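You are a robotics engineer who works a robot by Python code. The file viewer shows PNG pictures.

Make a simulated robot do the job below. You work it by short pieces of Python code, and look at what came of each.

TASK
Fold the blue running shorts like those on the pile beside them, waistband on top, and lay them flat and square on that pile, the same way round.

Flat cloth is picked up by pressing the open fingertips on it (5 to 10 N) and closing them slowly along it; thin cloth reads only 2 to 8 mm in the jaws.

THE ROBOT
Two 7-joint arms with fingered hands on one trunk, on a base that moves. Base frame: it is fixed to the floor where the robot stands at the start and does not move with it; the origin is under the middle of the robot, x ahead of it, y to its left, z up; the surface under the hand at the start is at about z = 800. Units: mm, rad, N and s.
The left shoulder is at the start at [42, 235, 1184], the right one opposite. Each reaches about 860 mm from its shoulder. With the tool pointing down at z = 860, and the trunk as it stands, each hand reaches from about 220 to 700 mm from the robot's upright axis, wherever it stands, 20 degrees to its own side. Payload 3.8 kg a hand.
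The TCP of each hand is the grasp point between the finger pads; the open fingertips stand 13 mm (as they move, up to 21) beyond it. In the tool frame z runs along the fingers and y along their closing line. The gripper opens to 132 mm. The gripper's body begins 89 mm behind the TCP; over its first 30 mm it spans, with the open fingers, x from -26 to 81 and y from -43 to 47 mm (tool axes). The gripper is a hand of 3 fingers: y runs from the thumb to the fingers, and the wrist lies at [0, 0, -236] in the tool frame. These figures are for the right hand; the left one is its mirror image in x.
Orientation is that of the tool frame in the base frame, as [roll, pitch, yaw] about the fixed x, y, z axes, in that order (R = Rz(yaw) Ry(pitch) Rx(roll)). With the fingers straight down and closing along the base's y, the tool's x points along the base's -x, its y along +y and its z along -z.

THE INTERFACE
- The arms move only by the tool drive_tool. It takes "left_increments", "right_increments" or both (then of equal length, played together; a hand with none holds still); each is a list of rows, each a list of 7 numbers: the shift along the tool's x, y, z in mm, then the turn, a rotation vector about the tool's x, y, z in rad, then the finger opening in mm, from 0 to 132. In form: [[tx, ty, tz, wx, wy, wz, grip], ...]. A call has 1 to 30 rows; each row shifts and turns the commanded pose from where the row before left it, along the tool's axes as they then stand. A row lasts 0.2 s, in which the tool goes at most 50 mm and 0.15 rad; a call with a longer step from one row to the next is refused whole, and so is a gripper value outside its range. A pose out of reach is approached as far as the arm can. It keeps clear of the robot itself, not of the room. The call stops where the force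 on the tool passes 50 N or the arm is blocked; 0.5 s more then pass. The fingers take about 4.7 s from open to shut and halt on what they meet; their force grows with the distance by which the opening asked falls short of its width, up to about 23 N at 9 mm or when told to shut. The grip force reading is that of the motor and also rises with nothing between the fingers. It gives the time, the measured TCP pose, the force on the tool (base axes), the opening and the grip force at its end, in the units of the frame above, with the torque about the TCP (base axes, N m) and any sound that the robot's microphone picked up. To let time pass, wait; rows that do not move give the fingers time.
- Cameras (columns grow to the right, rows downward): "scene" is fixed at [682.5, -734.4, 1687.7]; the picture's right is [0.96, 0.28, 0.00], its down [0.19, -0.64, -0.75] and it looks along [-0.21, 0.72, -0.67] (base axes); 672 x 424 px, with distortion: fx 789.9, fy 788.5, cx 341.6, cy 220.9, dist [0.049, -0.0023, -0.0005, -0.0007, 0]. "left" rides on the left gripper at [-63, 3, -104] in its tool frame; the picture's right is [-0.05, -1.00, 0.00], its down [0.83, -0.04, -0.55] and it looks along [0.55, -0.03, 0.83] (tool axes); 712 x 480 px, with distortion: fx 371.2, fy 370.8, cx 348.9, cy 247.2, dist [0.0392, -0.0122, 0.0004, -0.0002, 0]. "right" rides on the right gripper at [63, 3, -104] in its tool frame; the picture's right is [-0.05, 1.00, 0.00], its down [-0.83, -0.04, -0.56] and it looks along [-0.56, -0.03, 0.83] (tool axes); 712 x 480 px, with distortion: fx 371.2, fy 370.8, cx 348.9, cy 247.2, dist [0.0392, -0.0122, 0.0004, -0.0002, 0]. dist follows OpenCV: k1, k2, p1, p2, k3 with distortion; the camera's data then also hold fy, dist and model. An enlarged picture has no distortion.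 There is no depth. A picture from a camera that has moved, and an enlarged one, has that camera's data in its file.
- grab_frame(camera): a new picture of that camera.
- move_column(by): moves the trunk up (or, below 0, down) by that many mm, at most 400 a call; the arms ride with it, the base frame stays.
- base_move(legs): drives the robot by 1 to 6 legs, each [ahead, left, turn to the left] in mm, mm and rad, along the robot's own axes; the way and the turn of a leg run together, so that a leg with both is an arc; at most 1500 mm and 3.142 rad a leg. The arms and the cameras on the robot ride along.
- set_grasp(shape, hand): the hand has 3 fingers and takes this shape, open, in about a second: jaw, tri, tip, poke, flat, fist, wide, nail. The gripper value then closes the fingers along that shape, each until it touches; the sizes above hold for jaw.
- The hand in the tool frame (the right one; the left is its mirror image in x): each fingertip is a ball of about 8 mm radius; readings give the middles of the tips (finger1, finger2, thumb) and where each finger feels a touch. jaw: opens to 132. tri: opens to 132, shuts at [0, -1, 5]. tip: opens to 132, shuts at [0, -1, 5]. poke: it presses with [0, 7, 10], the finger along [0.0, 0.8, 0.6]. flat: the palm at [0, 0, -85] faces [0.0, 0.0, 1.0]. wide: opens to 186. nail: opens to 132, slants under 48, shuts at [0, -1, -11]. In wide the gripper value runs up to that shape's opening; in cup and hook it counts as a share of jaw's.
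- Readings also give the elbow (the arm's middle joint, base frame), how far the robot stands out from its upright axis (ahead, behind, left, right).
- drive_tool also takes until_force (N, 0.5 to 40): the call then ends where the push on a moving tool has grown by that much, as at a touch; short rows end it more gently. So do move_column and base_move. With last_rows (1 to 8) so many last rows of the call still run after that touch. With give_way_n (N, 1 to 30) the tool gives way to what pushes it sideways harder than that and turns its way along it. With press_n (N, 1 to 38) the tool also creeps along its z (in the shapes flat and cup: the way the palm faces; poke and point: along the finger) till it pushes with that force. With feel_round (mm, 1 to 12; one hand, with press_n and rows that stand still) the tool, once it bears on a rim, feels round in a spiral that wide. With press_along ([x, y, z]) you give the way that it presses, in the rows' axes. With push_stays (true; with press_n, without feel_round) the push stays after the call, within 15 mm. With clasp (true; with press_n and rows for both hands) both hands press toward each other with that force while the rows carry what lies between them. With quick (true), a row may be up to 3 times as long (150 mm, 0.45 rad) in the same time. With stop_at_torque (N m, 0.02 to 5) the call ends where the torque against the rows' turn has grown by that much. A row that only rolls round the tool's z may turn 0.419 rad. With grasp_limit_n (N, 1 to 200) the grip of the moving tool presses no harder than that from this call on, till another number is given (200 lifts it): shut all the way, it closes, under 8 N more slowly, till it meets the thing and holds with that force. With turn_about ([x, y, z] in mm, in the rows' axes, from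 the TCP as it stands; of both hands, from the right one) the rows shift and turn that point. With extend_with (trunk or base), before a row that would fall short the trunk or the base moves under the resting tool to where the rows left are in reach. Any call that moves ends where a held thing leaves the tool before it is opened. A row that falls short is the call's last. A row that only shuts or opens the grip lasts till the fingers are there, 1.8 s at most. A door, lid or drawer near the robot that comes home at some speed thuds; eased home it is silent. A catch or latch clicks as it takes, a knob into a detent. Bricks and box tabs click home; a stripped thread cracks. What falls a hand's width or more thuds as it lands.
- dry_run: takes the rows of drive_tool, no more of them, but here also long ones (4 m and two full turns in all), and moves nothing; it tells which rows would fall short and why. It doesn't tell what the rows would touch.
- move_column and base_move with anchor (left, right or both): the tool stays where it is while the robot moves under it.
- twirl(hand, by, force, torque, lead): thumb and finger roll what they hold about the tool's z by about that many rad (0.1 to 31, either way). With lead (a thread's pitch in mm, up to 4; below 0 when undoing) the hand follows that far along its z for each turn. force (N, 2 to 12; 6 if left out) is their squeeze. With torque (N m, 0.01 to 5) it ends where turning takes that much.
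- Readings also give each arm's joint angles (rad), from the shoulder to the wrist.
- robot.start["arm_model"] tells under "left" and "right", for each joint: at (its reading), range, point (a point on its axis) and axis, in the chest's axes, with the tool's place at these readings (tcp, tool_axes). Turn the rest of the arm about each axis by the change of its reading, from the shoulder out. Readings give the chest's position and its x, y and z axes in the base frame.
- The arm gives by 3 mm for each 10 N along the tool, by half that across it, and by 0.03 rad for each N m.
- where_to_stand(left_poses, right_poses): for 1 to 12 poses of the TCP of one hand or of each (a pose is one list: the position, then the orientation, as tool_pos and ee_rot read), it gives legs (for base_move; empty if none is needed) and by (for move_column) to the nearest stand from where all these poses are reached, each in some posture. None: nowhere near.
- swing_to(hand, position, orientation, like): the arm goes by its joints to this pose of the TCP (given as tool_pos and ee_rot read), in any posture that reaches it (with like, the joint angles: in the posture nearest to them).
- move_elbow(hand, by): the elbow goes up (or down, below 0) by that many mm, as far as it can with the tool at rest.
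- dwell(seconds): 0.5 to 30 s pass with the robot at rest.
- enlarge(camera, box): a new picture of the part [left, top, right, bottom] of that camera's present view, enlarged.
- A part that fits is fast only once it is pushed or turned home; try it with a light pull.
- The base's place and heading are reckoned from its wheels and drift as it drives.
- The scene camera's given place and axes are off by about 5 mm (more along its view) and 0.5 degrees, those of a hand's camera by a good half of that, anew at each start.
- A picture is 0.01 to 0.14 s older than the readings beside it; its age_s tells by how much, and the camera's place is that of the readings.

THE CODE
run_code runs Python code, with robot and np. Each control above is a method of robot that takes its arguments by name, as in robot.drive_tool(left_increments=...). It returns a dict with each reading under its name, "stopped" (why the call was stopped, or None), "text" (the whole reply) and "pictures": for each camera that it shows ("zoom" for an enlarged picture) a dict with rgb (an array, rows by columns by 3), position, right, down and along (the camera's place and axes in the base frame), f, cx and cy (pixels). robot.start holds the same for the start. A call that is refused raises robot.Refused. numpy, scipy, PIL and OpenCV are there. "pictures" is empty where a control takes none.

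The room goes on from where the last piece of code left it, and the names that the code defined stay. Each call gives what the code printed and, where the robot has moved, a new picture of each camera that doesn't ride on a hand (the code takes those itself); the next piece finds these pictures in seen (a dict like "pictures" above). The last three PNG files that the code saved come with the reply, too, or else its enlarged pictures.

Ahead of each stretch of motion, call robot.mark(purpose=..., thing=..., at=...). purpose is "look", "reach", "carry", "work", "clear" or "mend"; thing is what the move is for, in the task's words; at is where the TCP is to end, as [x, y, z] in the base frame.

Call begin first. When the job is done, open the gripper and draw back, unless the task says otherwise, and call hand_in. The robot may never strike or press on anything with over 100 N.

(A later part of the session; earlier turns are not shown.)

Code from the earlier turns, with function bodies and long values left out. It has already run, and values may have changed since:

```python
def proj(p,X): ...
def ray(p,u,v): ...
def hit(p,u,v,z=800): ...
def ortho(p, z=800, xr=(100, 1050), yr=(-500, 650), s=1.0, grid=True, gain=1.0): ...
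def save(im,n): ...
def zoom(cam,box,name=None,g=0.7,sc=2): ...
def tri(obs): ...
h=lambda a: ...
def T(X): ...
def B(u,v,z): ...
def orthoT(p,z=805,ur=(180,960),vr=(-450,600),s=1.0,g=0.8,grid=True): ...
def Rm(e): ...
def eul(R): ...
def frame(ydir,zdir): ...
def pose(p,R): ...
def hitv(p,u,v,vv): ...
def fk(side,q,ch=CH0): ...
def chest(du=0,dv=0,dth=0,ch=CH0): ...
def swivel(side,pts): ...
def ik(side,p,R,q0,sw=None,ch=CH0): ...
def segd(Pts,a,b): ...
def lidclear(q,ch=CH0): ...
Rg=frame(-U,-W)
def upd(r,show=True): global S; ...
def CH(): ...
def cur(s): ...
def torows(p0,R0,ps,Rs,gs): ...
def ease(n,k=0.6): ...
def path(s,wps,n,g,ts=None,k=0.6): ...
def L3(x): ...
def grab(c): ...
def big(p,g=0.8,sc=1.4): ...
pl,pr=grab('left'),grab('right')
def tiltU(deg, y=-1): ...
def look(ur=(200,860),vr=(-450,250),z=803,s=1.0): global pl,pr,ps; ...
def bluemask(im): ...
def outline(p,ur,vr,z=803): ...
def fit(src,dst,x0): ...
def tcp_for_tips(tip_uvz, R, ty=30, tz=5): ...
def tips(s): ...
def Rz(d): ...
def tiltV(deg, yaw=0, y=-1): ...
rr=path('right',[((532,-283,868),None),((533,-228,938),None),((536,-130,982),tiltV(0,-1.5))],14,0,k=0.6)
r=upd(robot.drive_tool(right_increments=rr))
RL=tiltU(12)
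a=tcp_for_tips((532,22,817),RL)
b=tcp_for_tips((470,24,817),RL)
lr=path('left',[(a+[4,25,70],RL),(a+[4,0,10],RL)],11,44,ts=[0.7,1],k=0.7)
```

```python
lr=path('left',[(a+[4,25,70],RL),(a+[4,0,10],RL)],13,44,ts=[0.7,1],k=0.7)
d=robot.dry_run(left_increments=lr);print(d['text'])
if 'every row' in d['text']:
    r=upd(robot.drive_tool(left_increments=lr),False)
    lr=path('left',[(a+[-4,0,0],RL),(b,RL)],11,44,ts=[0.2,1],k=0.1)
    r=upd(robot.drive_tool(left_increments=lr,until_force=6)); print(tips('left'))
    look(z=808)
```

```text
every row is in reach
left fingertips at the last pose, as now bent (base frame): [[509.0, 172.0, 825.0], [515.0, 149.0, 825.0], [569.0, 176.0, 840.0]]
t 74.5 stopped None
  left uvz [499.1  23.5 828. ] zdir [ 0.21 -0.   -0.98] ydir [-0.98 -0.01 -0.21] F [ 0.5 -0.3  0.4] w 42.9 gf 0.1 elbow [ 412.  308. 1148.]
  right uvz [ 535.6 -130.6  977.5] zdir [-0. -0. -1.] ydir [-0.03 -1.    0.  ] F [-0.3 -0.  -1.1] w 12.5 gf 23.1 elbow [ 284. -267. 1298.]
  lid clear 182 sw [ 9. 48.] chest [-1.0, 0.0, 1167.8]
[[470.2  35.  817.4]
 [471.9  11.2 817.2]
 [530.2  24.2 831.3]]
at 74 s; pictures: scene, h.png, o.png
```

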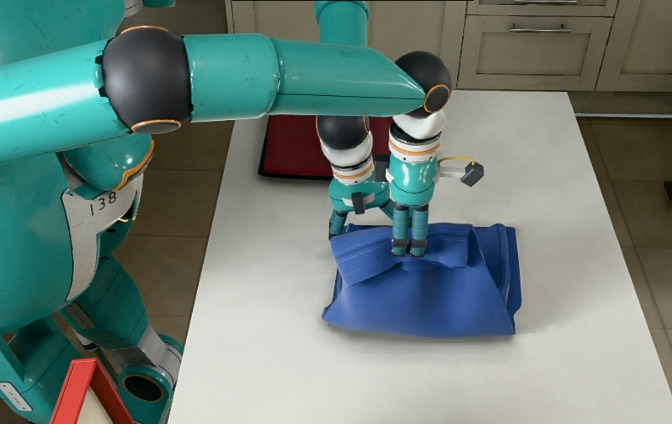

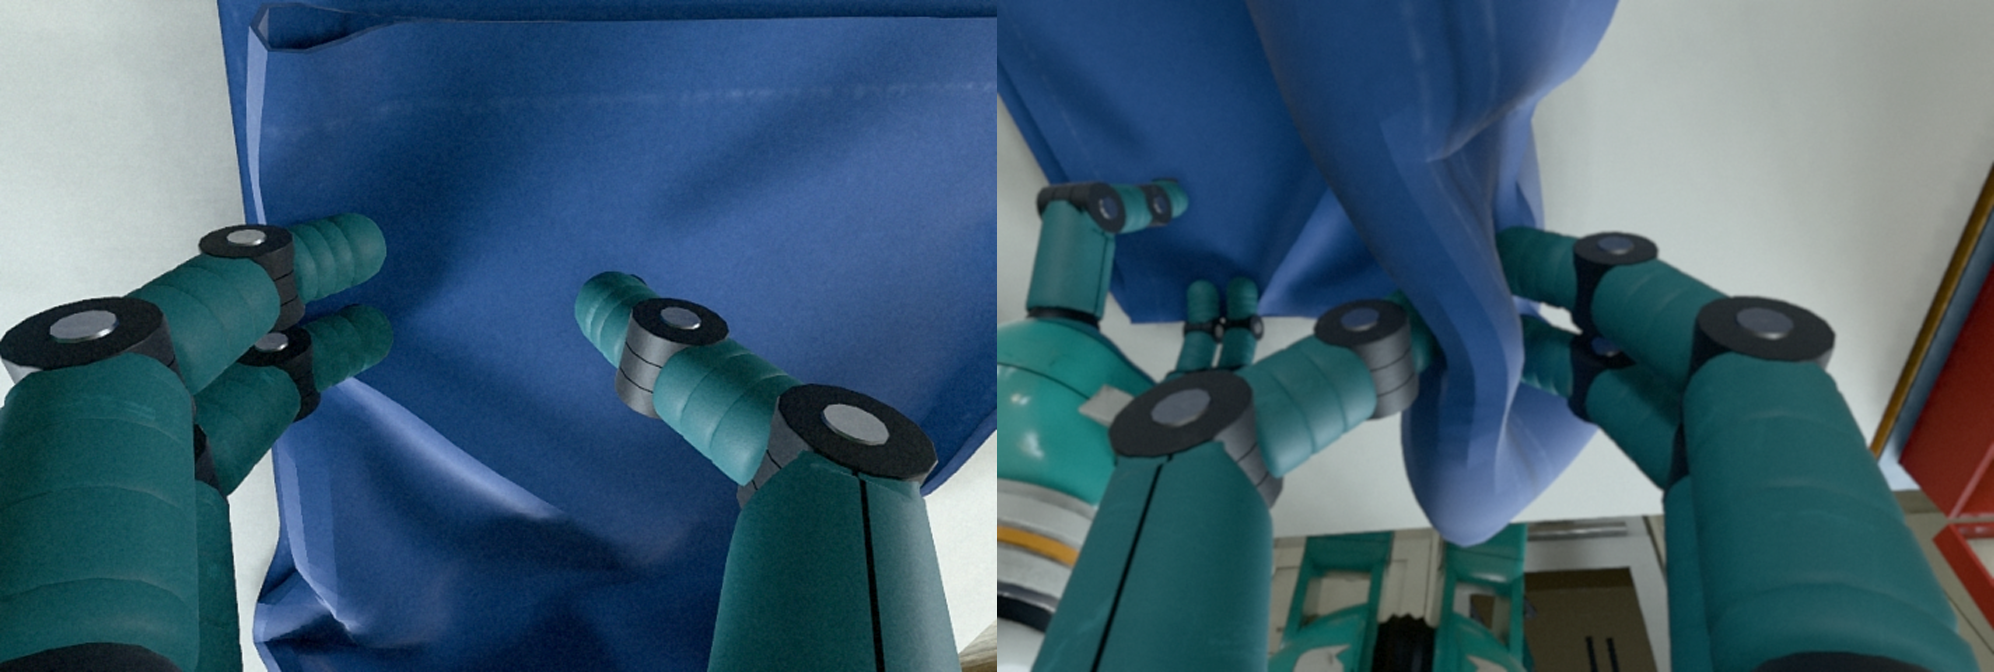

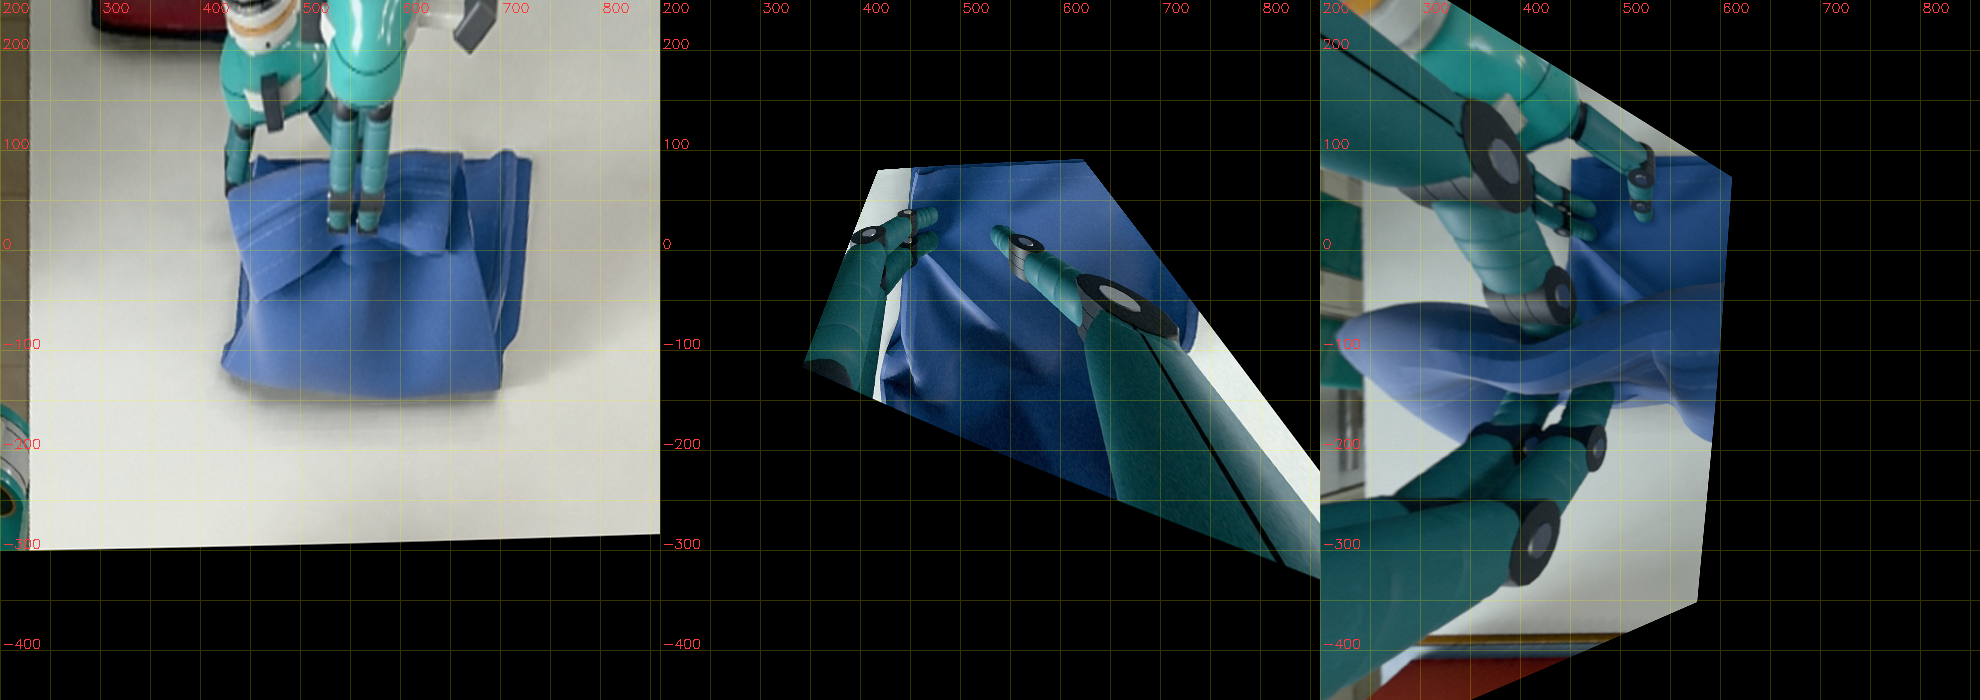

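```python
def ask(lp=None,rp=None):
    kw={}
    if lp: kw['left_poses']=[pose(B(*p),R) for p,R in lp]
    if rp: kw['right_poses']=[pose(B(*p),R) for p,R in rp]
    return robot.where_to_stand(**kw)['text'].replace('\n',' ')
print('plough',ask(rp=[((530,70,850),tiltV(10)),((530,190,835),tiltV(20))]))
for t in (10,20,30,40):
    print(t,'Lnear/Rfar',ask(lp=[((470,-100,822),tiltV(t))],rp=[((640,-100,822),tiltV(t))]))
    print(t,'Rnear/Lfar',ask(rp=[((470,-100,822),tiltV(t))],lp=[((640,-100,822),tiltV(t))]))
for u in (700,730,760,790,820):
    print(u,ask(lp=[((u,200,820),Rg)],rp=[((u-60,-200,820),Rg)]))
print(ask(lp=[((340,500,1110),tiltV(20)),((340,220,850),tiltV(20))],rp=[((520,500,1110),tiltV(20)),((520,220,850),tiltV(20))]))
```

```text
plough legs: [[150.0, 150.0, 0.0]] by: 0.0
10 Lnear/Rfar legs: [[150.0, 0.0, 0.0], [0.0, 0.0, 0.262]] by: 0.0
10 Rnear/Lfar legs: [[75.0, -75.0, 0.0]] by: -200.0
20 Lnear/Rfar legs: [[150.0, 0.0, 0.0], [0.0, 0.0, 0.262]] by: 0.0
20 Rnear/Lfar legs: [[150.0, 0.0, 0.0], [0.0, 0.0, -0.262]] by: 0.0
30 Lnear/Rfar legs: [[150.0, 0.0, 0.0], [0.0, 0.0, 0.262]] by: 0.0
30 Rnear/Lfar legs: [[75.0, -75.0, 0.0], [0.0, 0.0, -0.262]] by: -200.0
40 Lnear/Rfar legs: [[75.0, -75.0, 0.0]] by: -200.0
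40 Rnear/Lfar legs: [[75.0, -75.0, 0.0], [0.0, 0.0, -0.262]] by: -200.0
700 legs: [[150.0, 150.0, 0.0]] by: 0.0
730 legs: [[150.0, 150.0, 0.0]] by: 0.0
760 legs: [[150.0, 150.0, 0.0]] by: 0.0
790 legs: [[1050.0, 375.0, 0.0]] by: 0.0
820 legs: [[1050.0, 375.0, 0.0]] by: 0.0
legs: [[75.0, 150.0, 0.0], [0.0, 0.0, 1.047]] by: 0.0
at 74 s; pictures: scene
```

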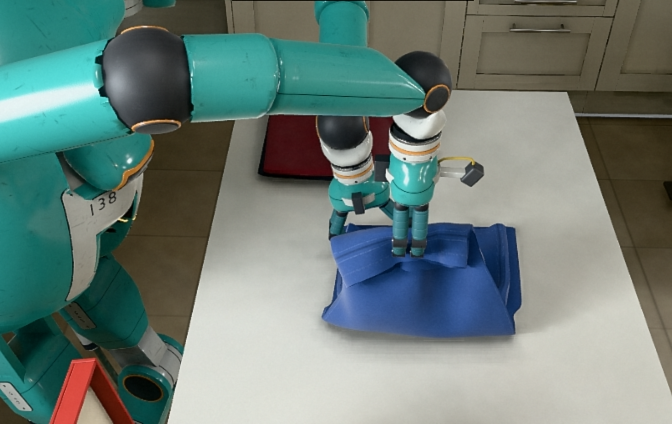

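```python
p=grab('scene')
for n,q in [('chest',(120,60)),('shoulder/hip cover',(154,145)),('belly',(142,185)),('belly2',(135,220)),('thigh',(122,265)),('thigh2',(148,320)),('knee',(183,350))]:
    print(n,[T(hitv(p,q[0],q[1],v)).round().tolist() for v in (-150,0,150)])
Za=zoom('scene',[0,100,330,424],'z1.png',g=0.7)
```

```text
chest [[217.0, -150.0, 1255.0], [165.0, 0.0, 1166.0], [114.0, 150.0, 1078.0]]
shoulder/hip cover [[235.0, -150.0, 1144.0], [187.0, 0.0, 1033.0], [139.0, 150.0, 922.0]]
belly [[211.0, -150.0, 1084.0], [158.0, -0.0, 961.0], [105.0, 150.0, 838.0]]
belly2 [[192.0, -150.0, 1027.0], [136.0, 0.0, 892.0], [79.0, 150.0, 757.0]]
thigh [[161.0, -150.0, 946.0], [98.0, -0.0, 795.0], [36.0, 150.0, 644.0]]
thigh2 [[178.0, -150.0, 837.0], [118.0, -0.0, 664.0], [59.0, 150.0, 490.0]]
knee [[219.0, -150.0, 771.0], [167.0, 0.0, 585.0], [116.0, 150.0, 398.0]]
at 74 s; pictures: z1.png
```

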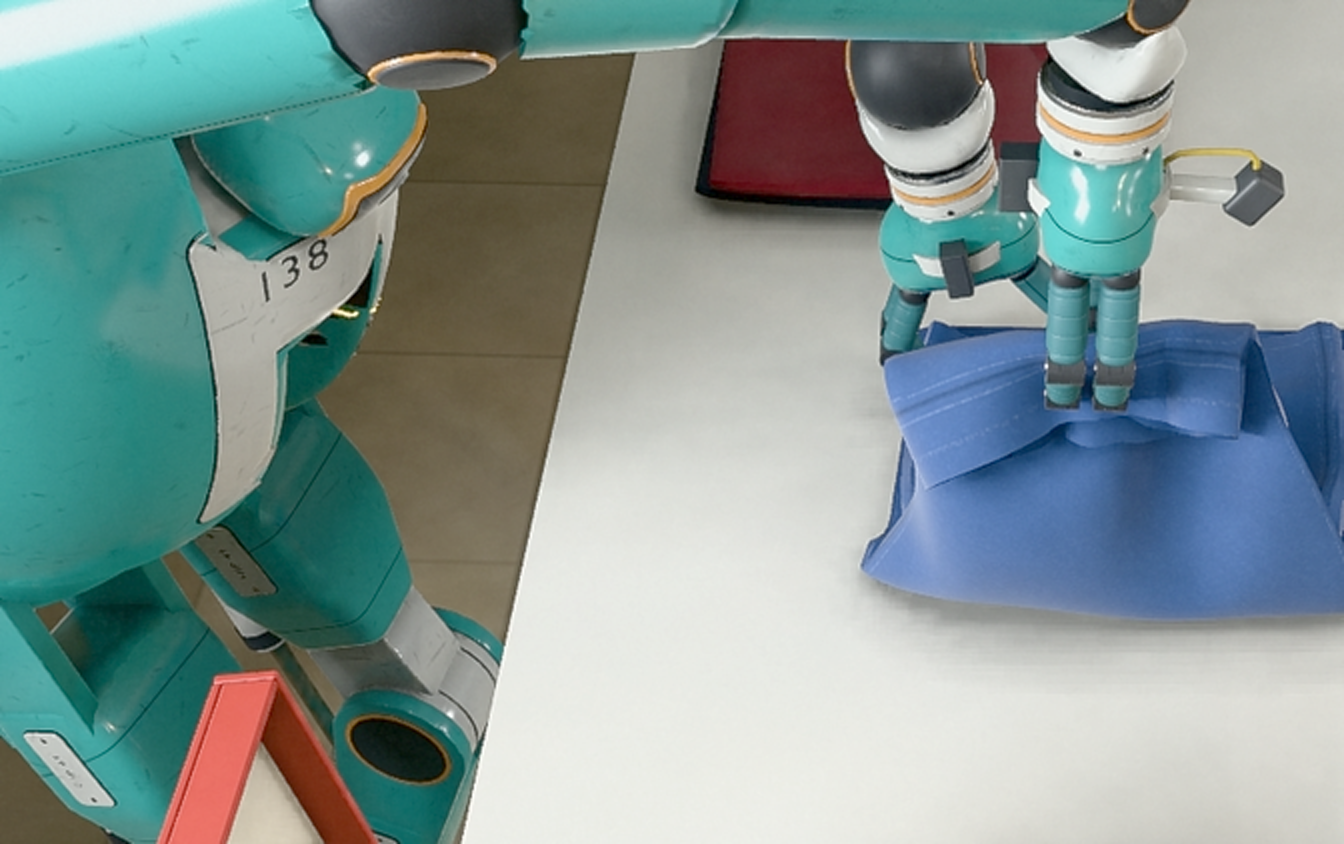

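```python
robot.mark(purpose='clear',thing='blue running shorts (upper leg)',at=L3((460,230,970)))
pL=T(cur('left')[0])
lr=path('left',[(pL+[0,3,28],None),((460,230,970),Rg)],11,44,ts=[0.25,1],k=0.6)
r=upd(robot.drive_tool(left_increments=lr),False)
look(z=808); Pbefore=(pl,pr,ps)
Zd=zoom('left',[230,100,640,480],'z2.png',g=0.7)
robot.mark(purpose='work',thing='blue running shorts (stand in reach for the rest of the waistband fold)',at=[float(x) for x in cur('right')[0]])
r=upd(robot.base_move(legs=[[69,9,0.26]],anchor='right')); print(r['text'])
look(z=808)
```

```text
t 80.3 stopped None
  left uvz [456.1 338.7 970.4] zdir [-0.  0. -1.] ydir [-0.97 -0.25  0.  ] F [-0.  -0.4 -0.2] w 43.4 gf 0.0 elbow [ 230.  530. 1252.]
  right uvz [ 534.9 -131.8  977.7] zdir [-0.  0. -1.] ydir [-0.03 -1.   -0.  ] F [-0.1 -0.1 -1. ] w 12.5 gf 22.5 elbow [ 361. -313. 1377.]
  lid clear 170 sw [13. 52.] chest [65.5, 17.4, 1168.3]
time_s: 80.3
left_tool_pos: [352.9, 445.2, 970.4]
left_ee_rot: [3.14, 0.002, -1.054]
left_contact_force: [0.1, -0.4, -0.2]
left_torque: [0.05, -0.01, -0.01]
left_width: 43.4
left_finger_force: 0.0
left_shape: jaw
left_fingertips: [[-11.7, 30.4, 4.2], [12.0, 29.8, 4.6], [-0.5, -31.1, 3.4]]
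left_joint angles: [1.548, 1.649, -1.333, 2.103, -1.396, 1.403, 1.054]
left_elbow: [85.0, 571.0, 1252.3]
right_tool_pos: [550.8, 11.1, 977.7]
right_ee_rot: [-3.138, 0.005, 0.232]
right_contact_force: [-0.1, -0.1, -1.0]
right_torque: [-0.01, -0.03, 0.0]
right_width: 12.5
right_finger_force: 22.5
right_shape: jaw
right_fingertips: [[11.7, 10.2, 4.5], [-12.1, 9.9, 3.2], [-0.2, -11.0, 1.8]]
right_joint angles: [2.386, 0.833, -2.271, 1.759, -0.876, 0.932, -0.651]
right_elbow: [430.1, -209.2, 1377.1]
trunk travel left (down, up): [-463.0, 18.0]
robot x, y, heading: [68.4, 16.9, 0.251]
stands out: [560.0, 280.0, 610.0, 380.0]
chest position: [65.5, 17.4, 1168.3]
chest axes: [[0.9462, 0.2485, -0.2074], [-0.254, 0.9672, 0.0001], [0.2006, 0.0526, 0.9783]]
at 81 s; pictures: scene, z2.png, h.png, o.png
```

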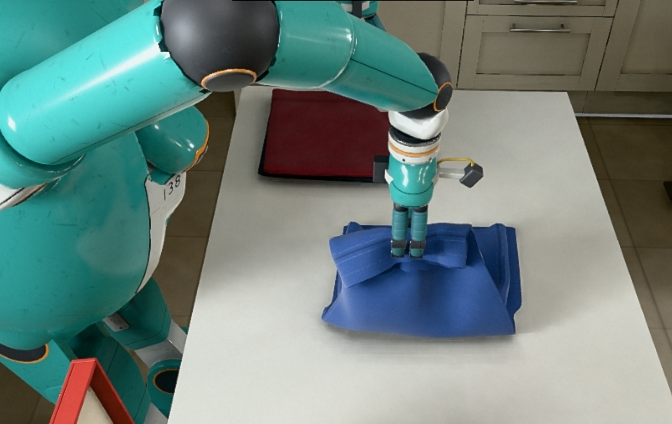

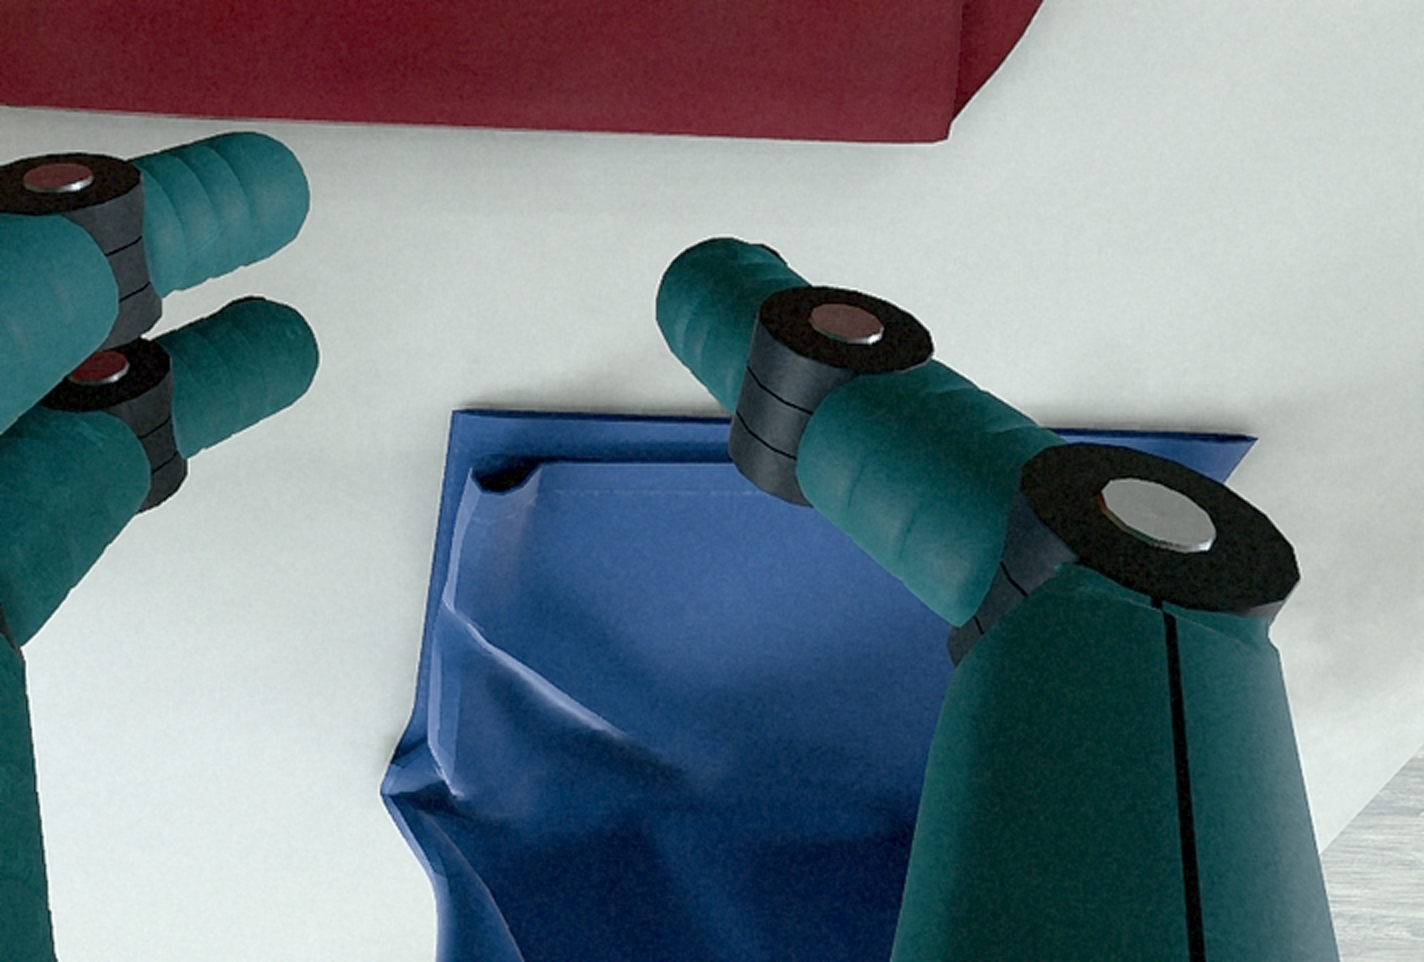

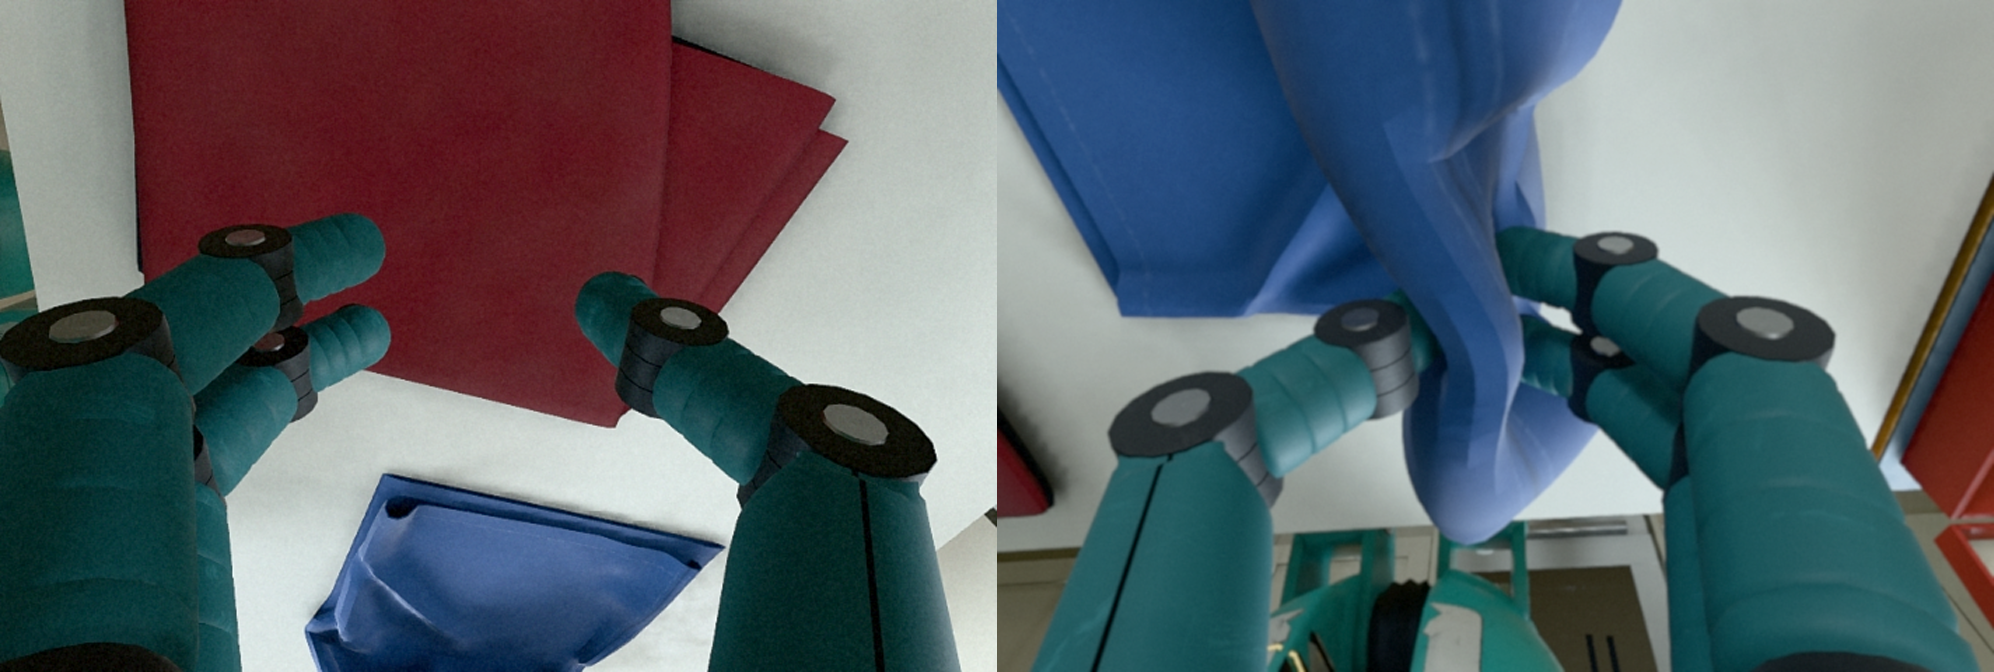

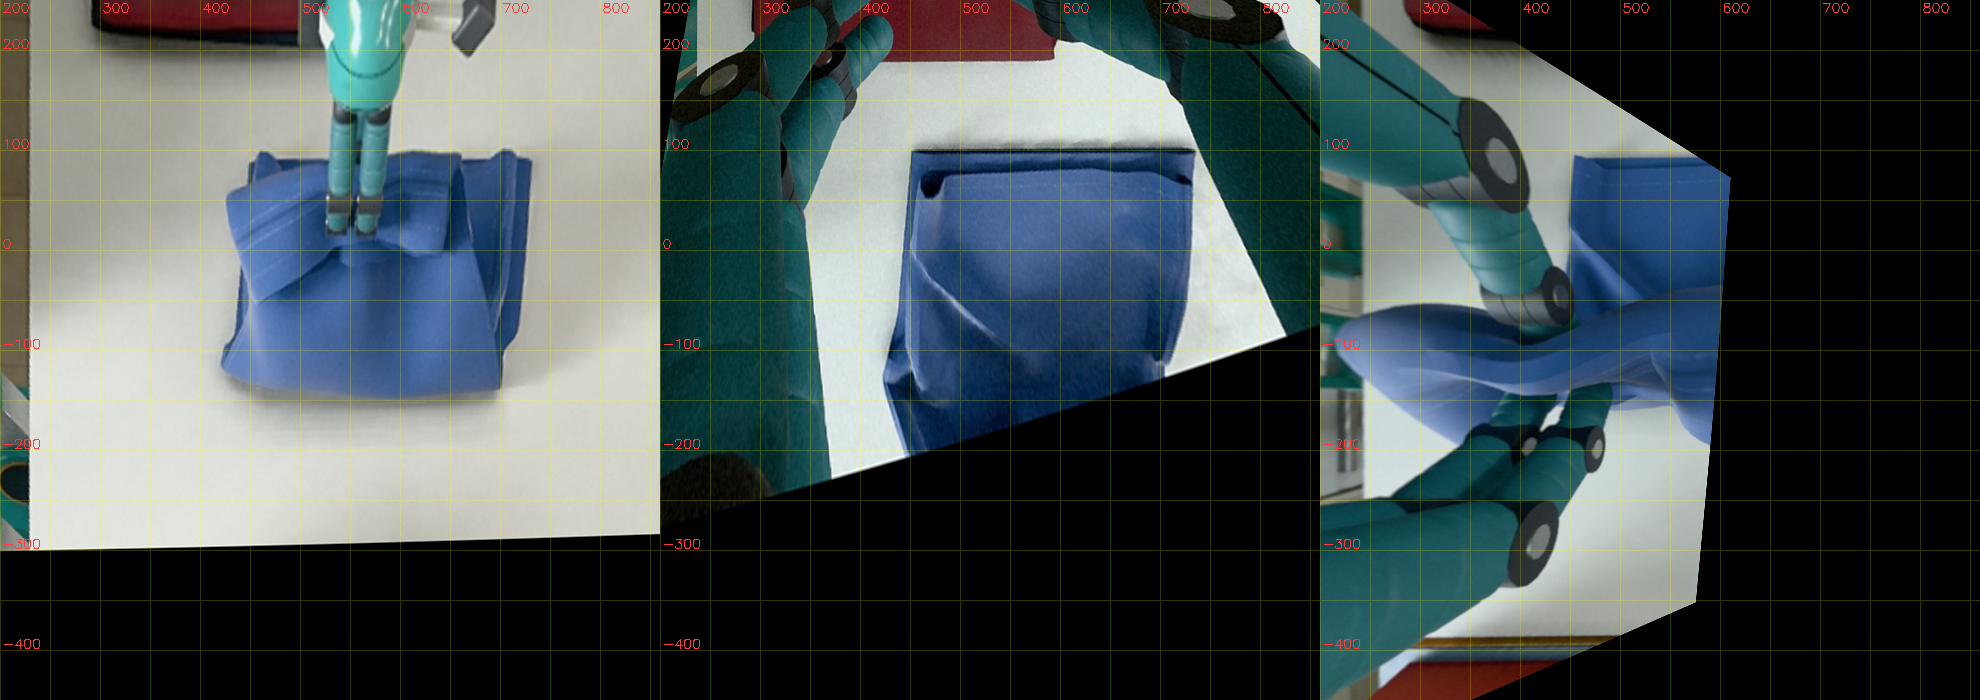

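```python
robot.mark(purpose='work',thing='blue running shorts (fold the waistband over the legs)',at=L3((529,62,846)))
rr=path('right',[((533,-60,968),tiltV(0,-1)),((531,15,920),tiltV(0,-0.5)),((529,62,848),tiltV(0,0))],13,0,k=0.6)
d=robot.dry_run(right_increments=rr);print(d['text'])
r=upd(robot.drive_tool(right_increments=rr))
look(z=812,vr=(-250,350))
Za=zoom('scene',[290,150,570,350],'z1.png',g=0.6)
```

```text
every row is in reach
right fingertips at the last pose, as now bent (base frame): [[509.0, 190.0, 844.0], [486.0, 184.0, 845.0], [492.0, 207.0, 846.0]]
t 83.8 stopped None
  left uvz [455.9 338.7 970.6] zdir [ 0.  0. -1.] ydir [-0.97 -0.25 -0.  ] F [-0.1 -0.5 -0.4] w 43.4 gf 0.0 elbow [ 230.  530. 1252.]
  right uvz [528.8  62.2 848.3] zdir [ 0.  0. -1.] ydir [-0. -1. -0.] F [-0.2 -0.6 -0.3] w 12.5 gf 22.8 elbow [ 412. -148. 1264.]
  lid clear 173 sw [13. 52.] chest [65.6, 17.5, 1168.0]
at 85 s; pictures: scene, h.png, o.png, z1.png
```

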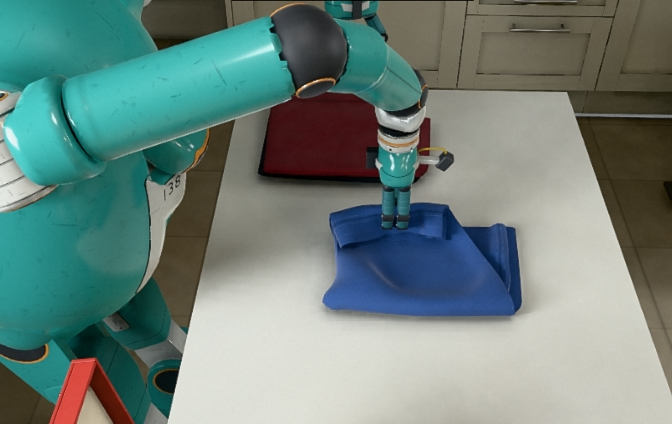

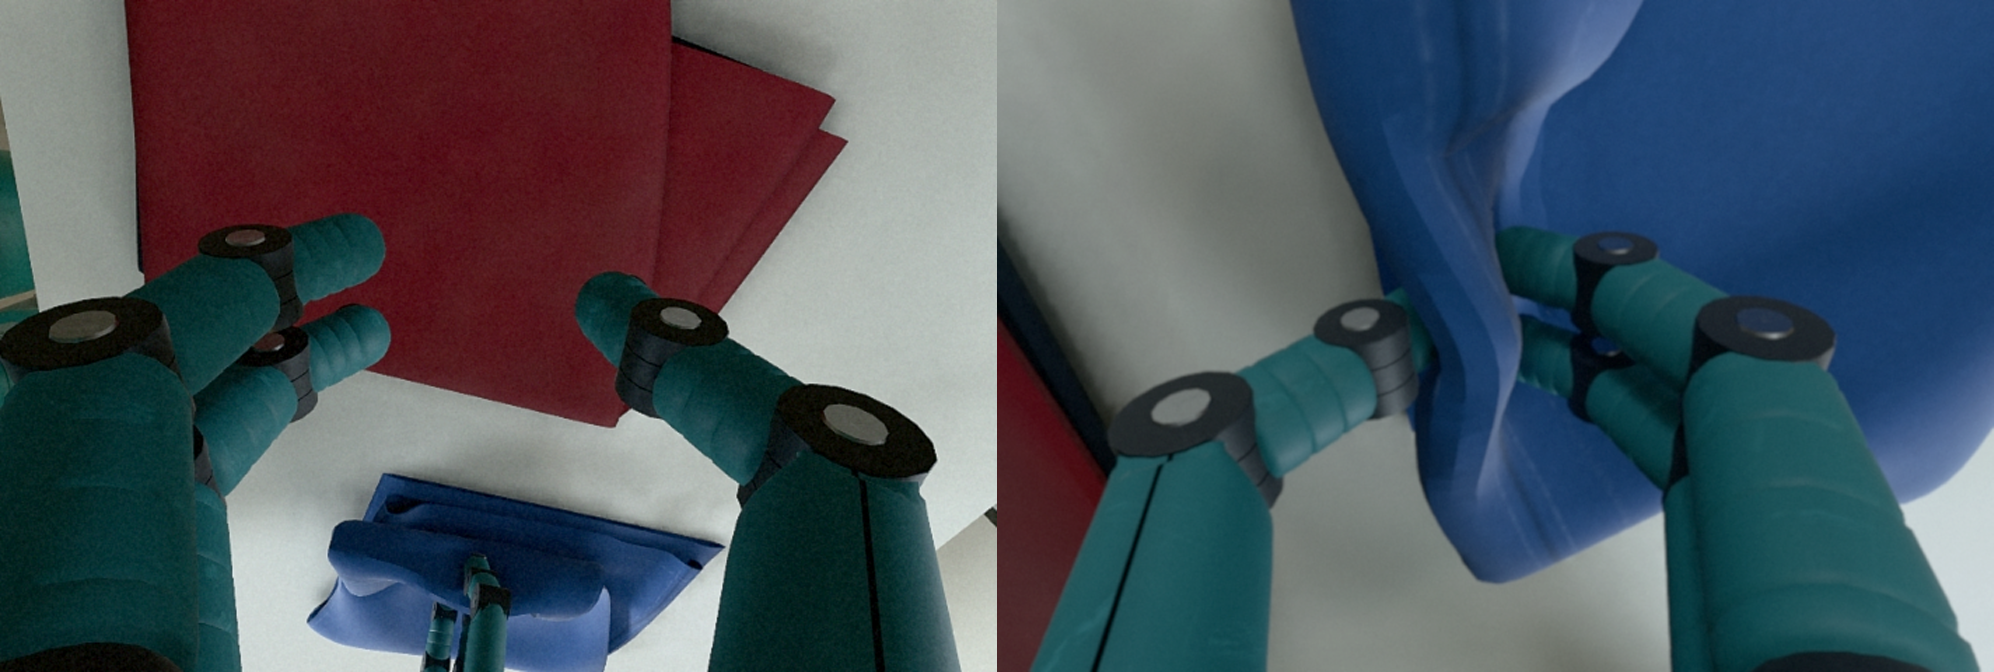

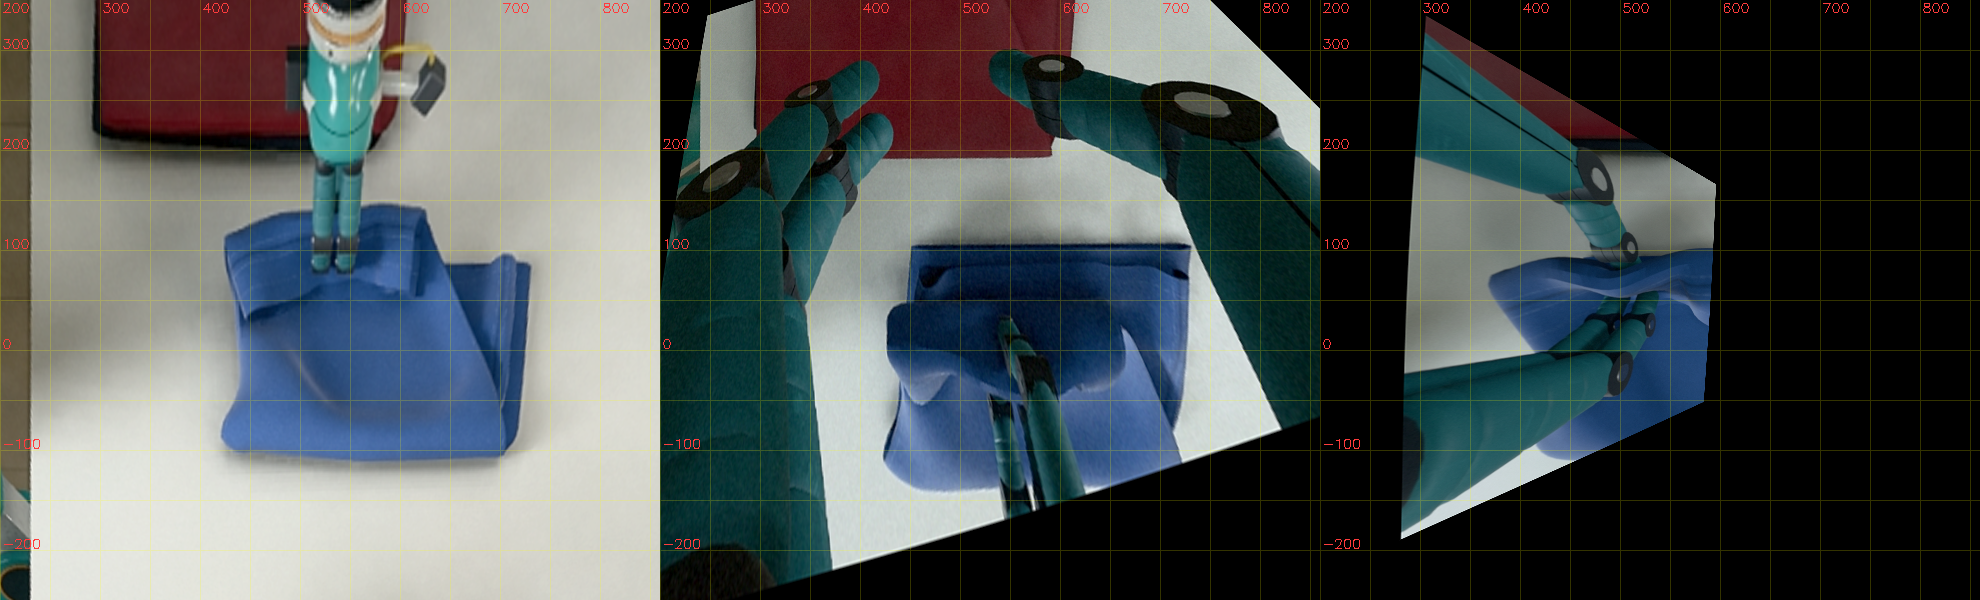

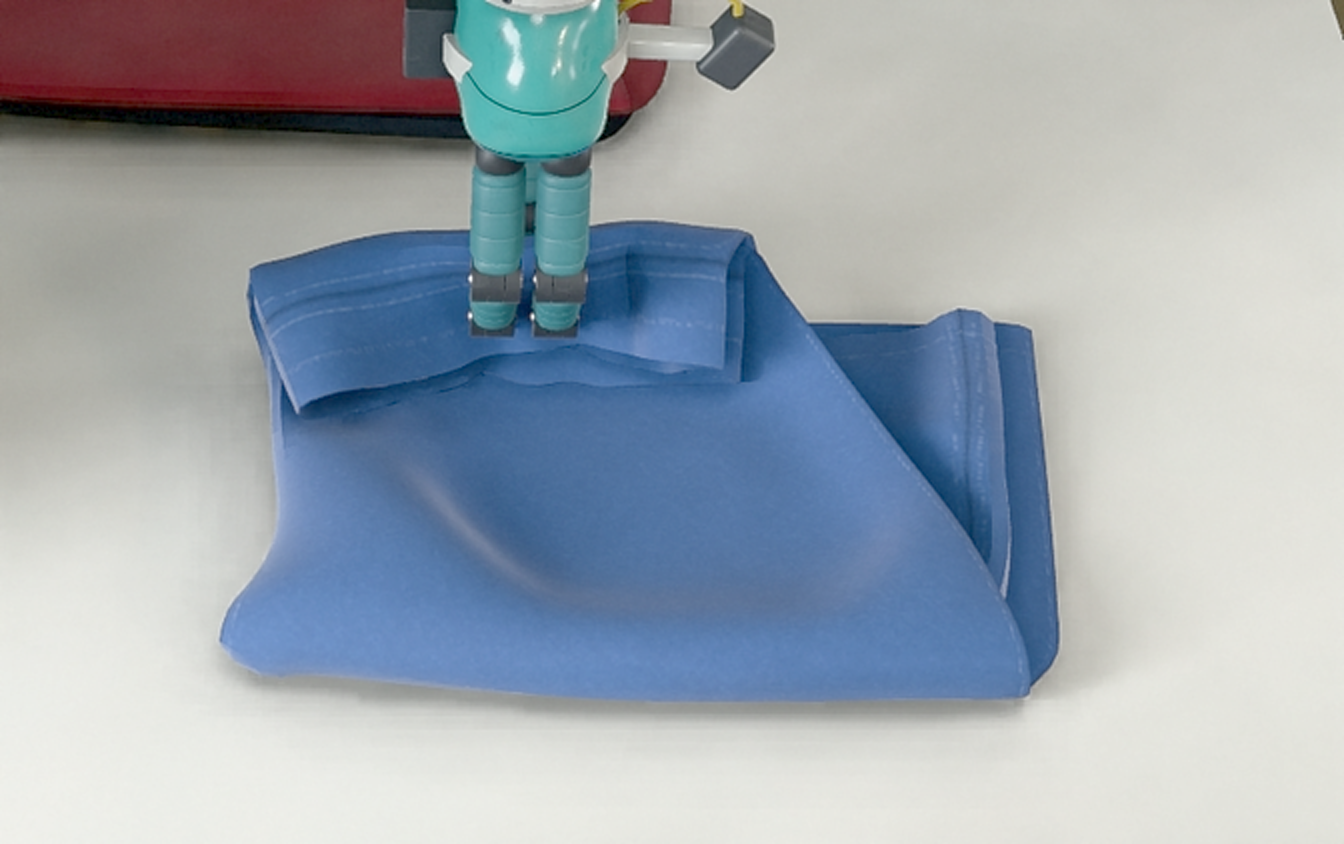

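```python
robot.mark(purpose='work',thing='blue running shorts (let the waistband down and tip its edge forward)',at=L3((529,112,834)))
n=13
g=np.r_[0,0,np.linspace(18,60,9),60,60]
Rp=tiltV(22)
end=tcp_for_tips((529,82,819),Rp,ty=38)
print(end)
rr=path('right',[((529,65,834),tiltV(2)),((529,80,830),tiltV(12)),(end,Rp)],n,g,ts=[0.2,0.52,1],k=0.1)
r=upd(robot.drive_tool(right_increments=rr,until_force=6)); print(tips('right'))
look(z=812,vr=(-250,350))
Za=zoom('scene',[290,150,570,350],'z1.png',g=0.6)
```

```text
[529.         115.35995351 837.87096982]
t 88.9 stopped None
  left uvz [455.8 338.7 970.6] zdir [ 0.  0. -1.] ydir [-0.97 -0.25 -0.  ] F [-0.  -0.5 -0.3] w 43.4 gf 0.1 elbow [ 230.  530. 1252.]
  right uvz [528.8 114.3 838.3] zdir [-0.    0.37 -0.93] ydir [ 0.   -0.93 -0.37] F [-0.9 -1.1  0.8] w 59.8 gf 0.1 elbow [ 428. -194. 1232.]
  lid clear 166 sw [13. 41.] chest [65.4, 17.3, 1168.0]
[[540.8  81.1 820.2]
 [517.4  81.7 818.5]
 [528.7 151.8 848.4]]
at 90 s; pictures: scene, h.png, o.png, z1.png
```

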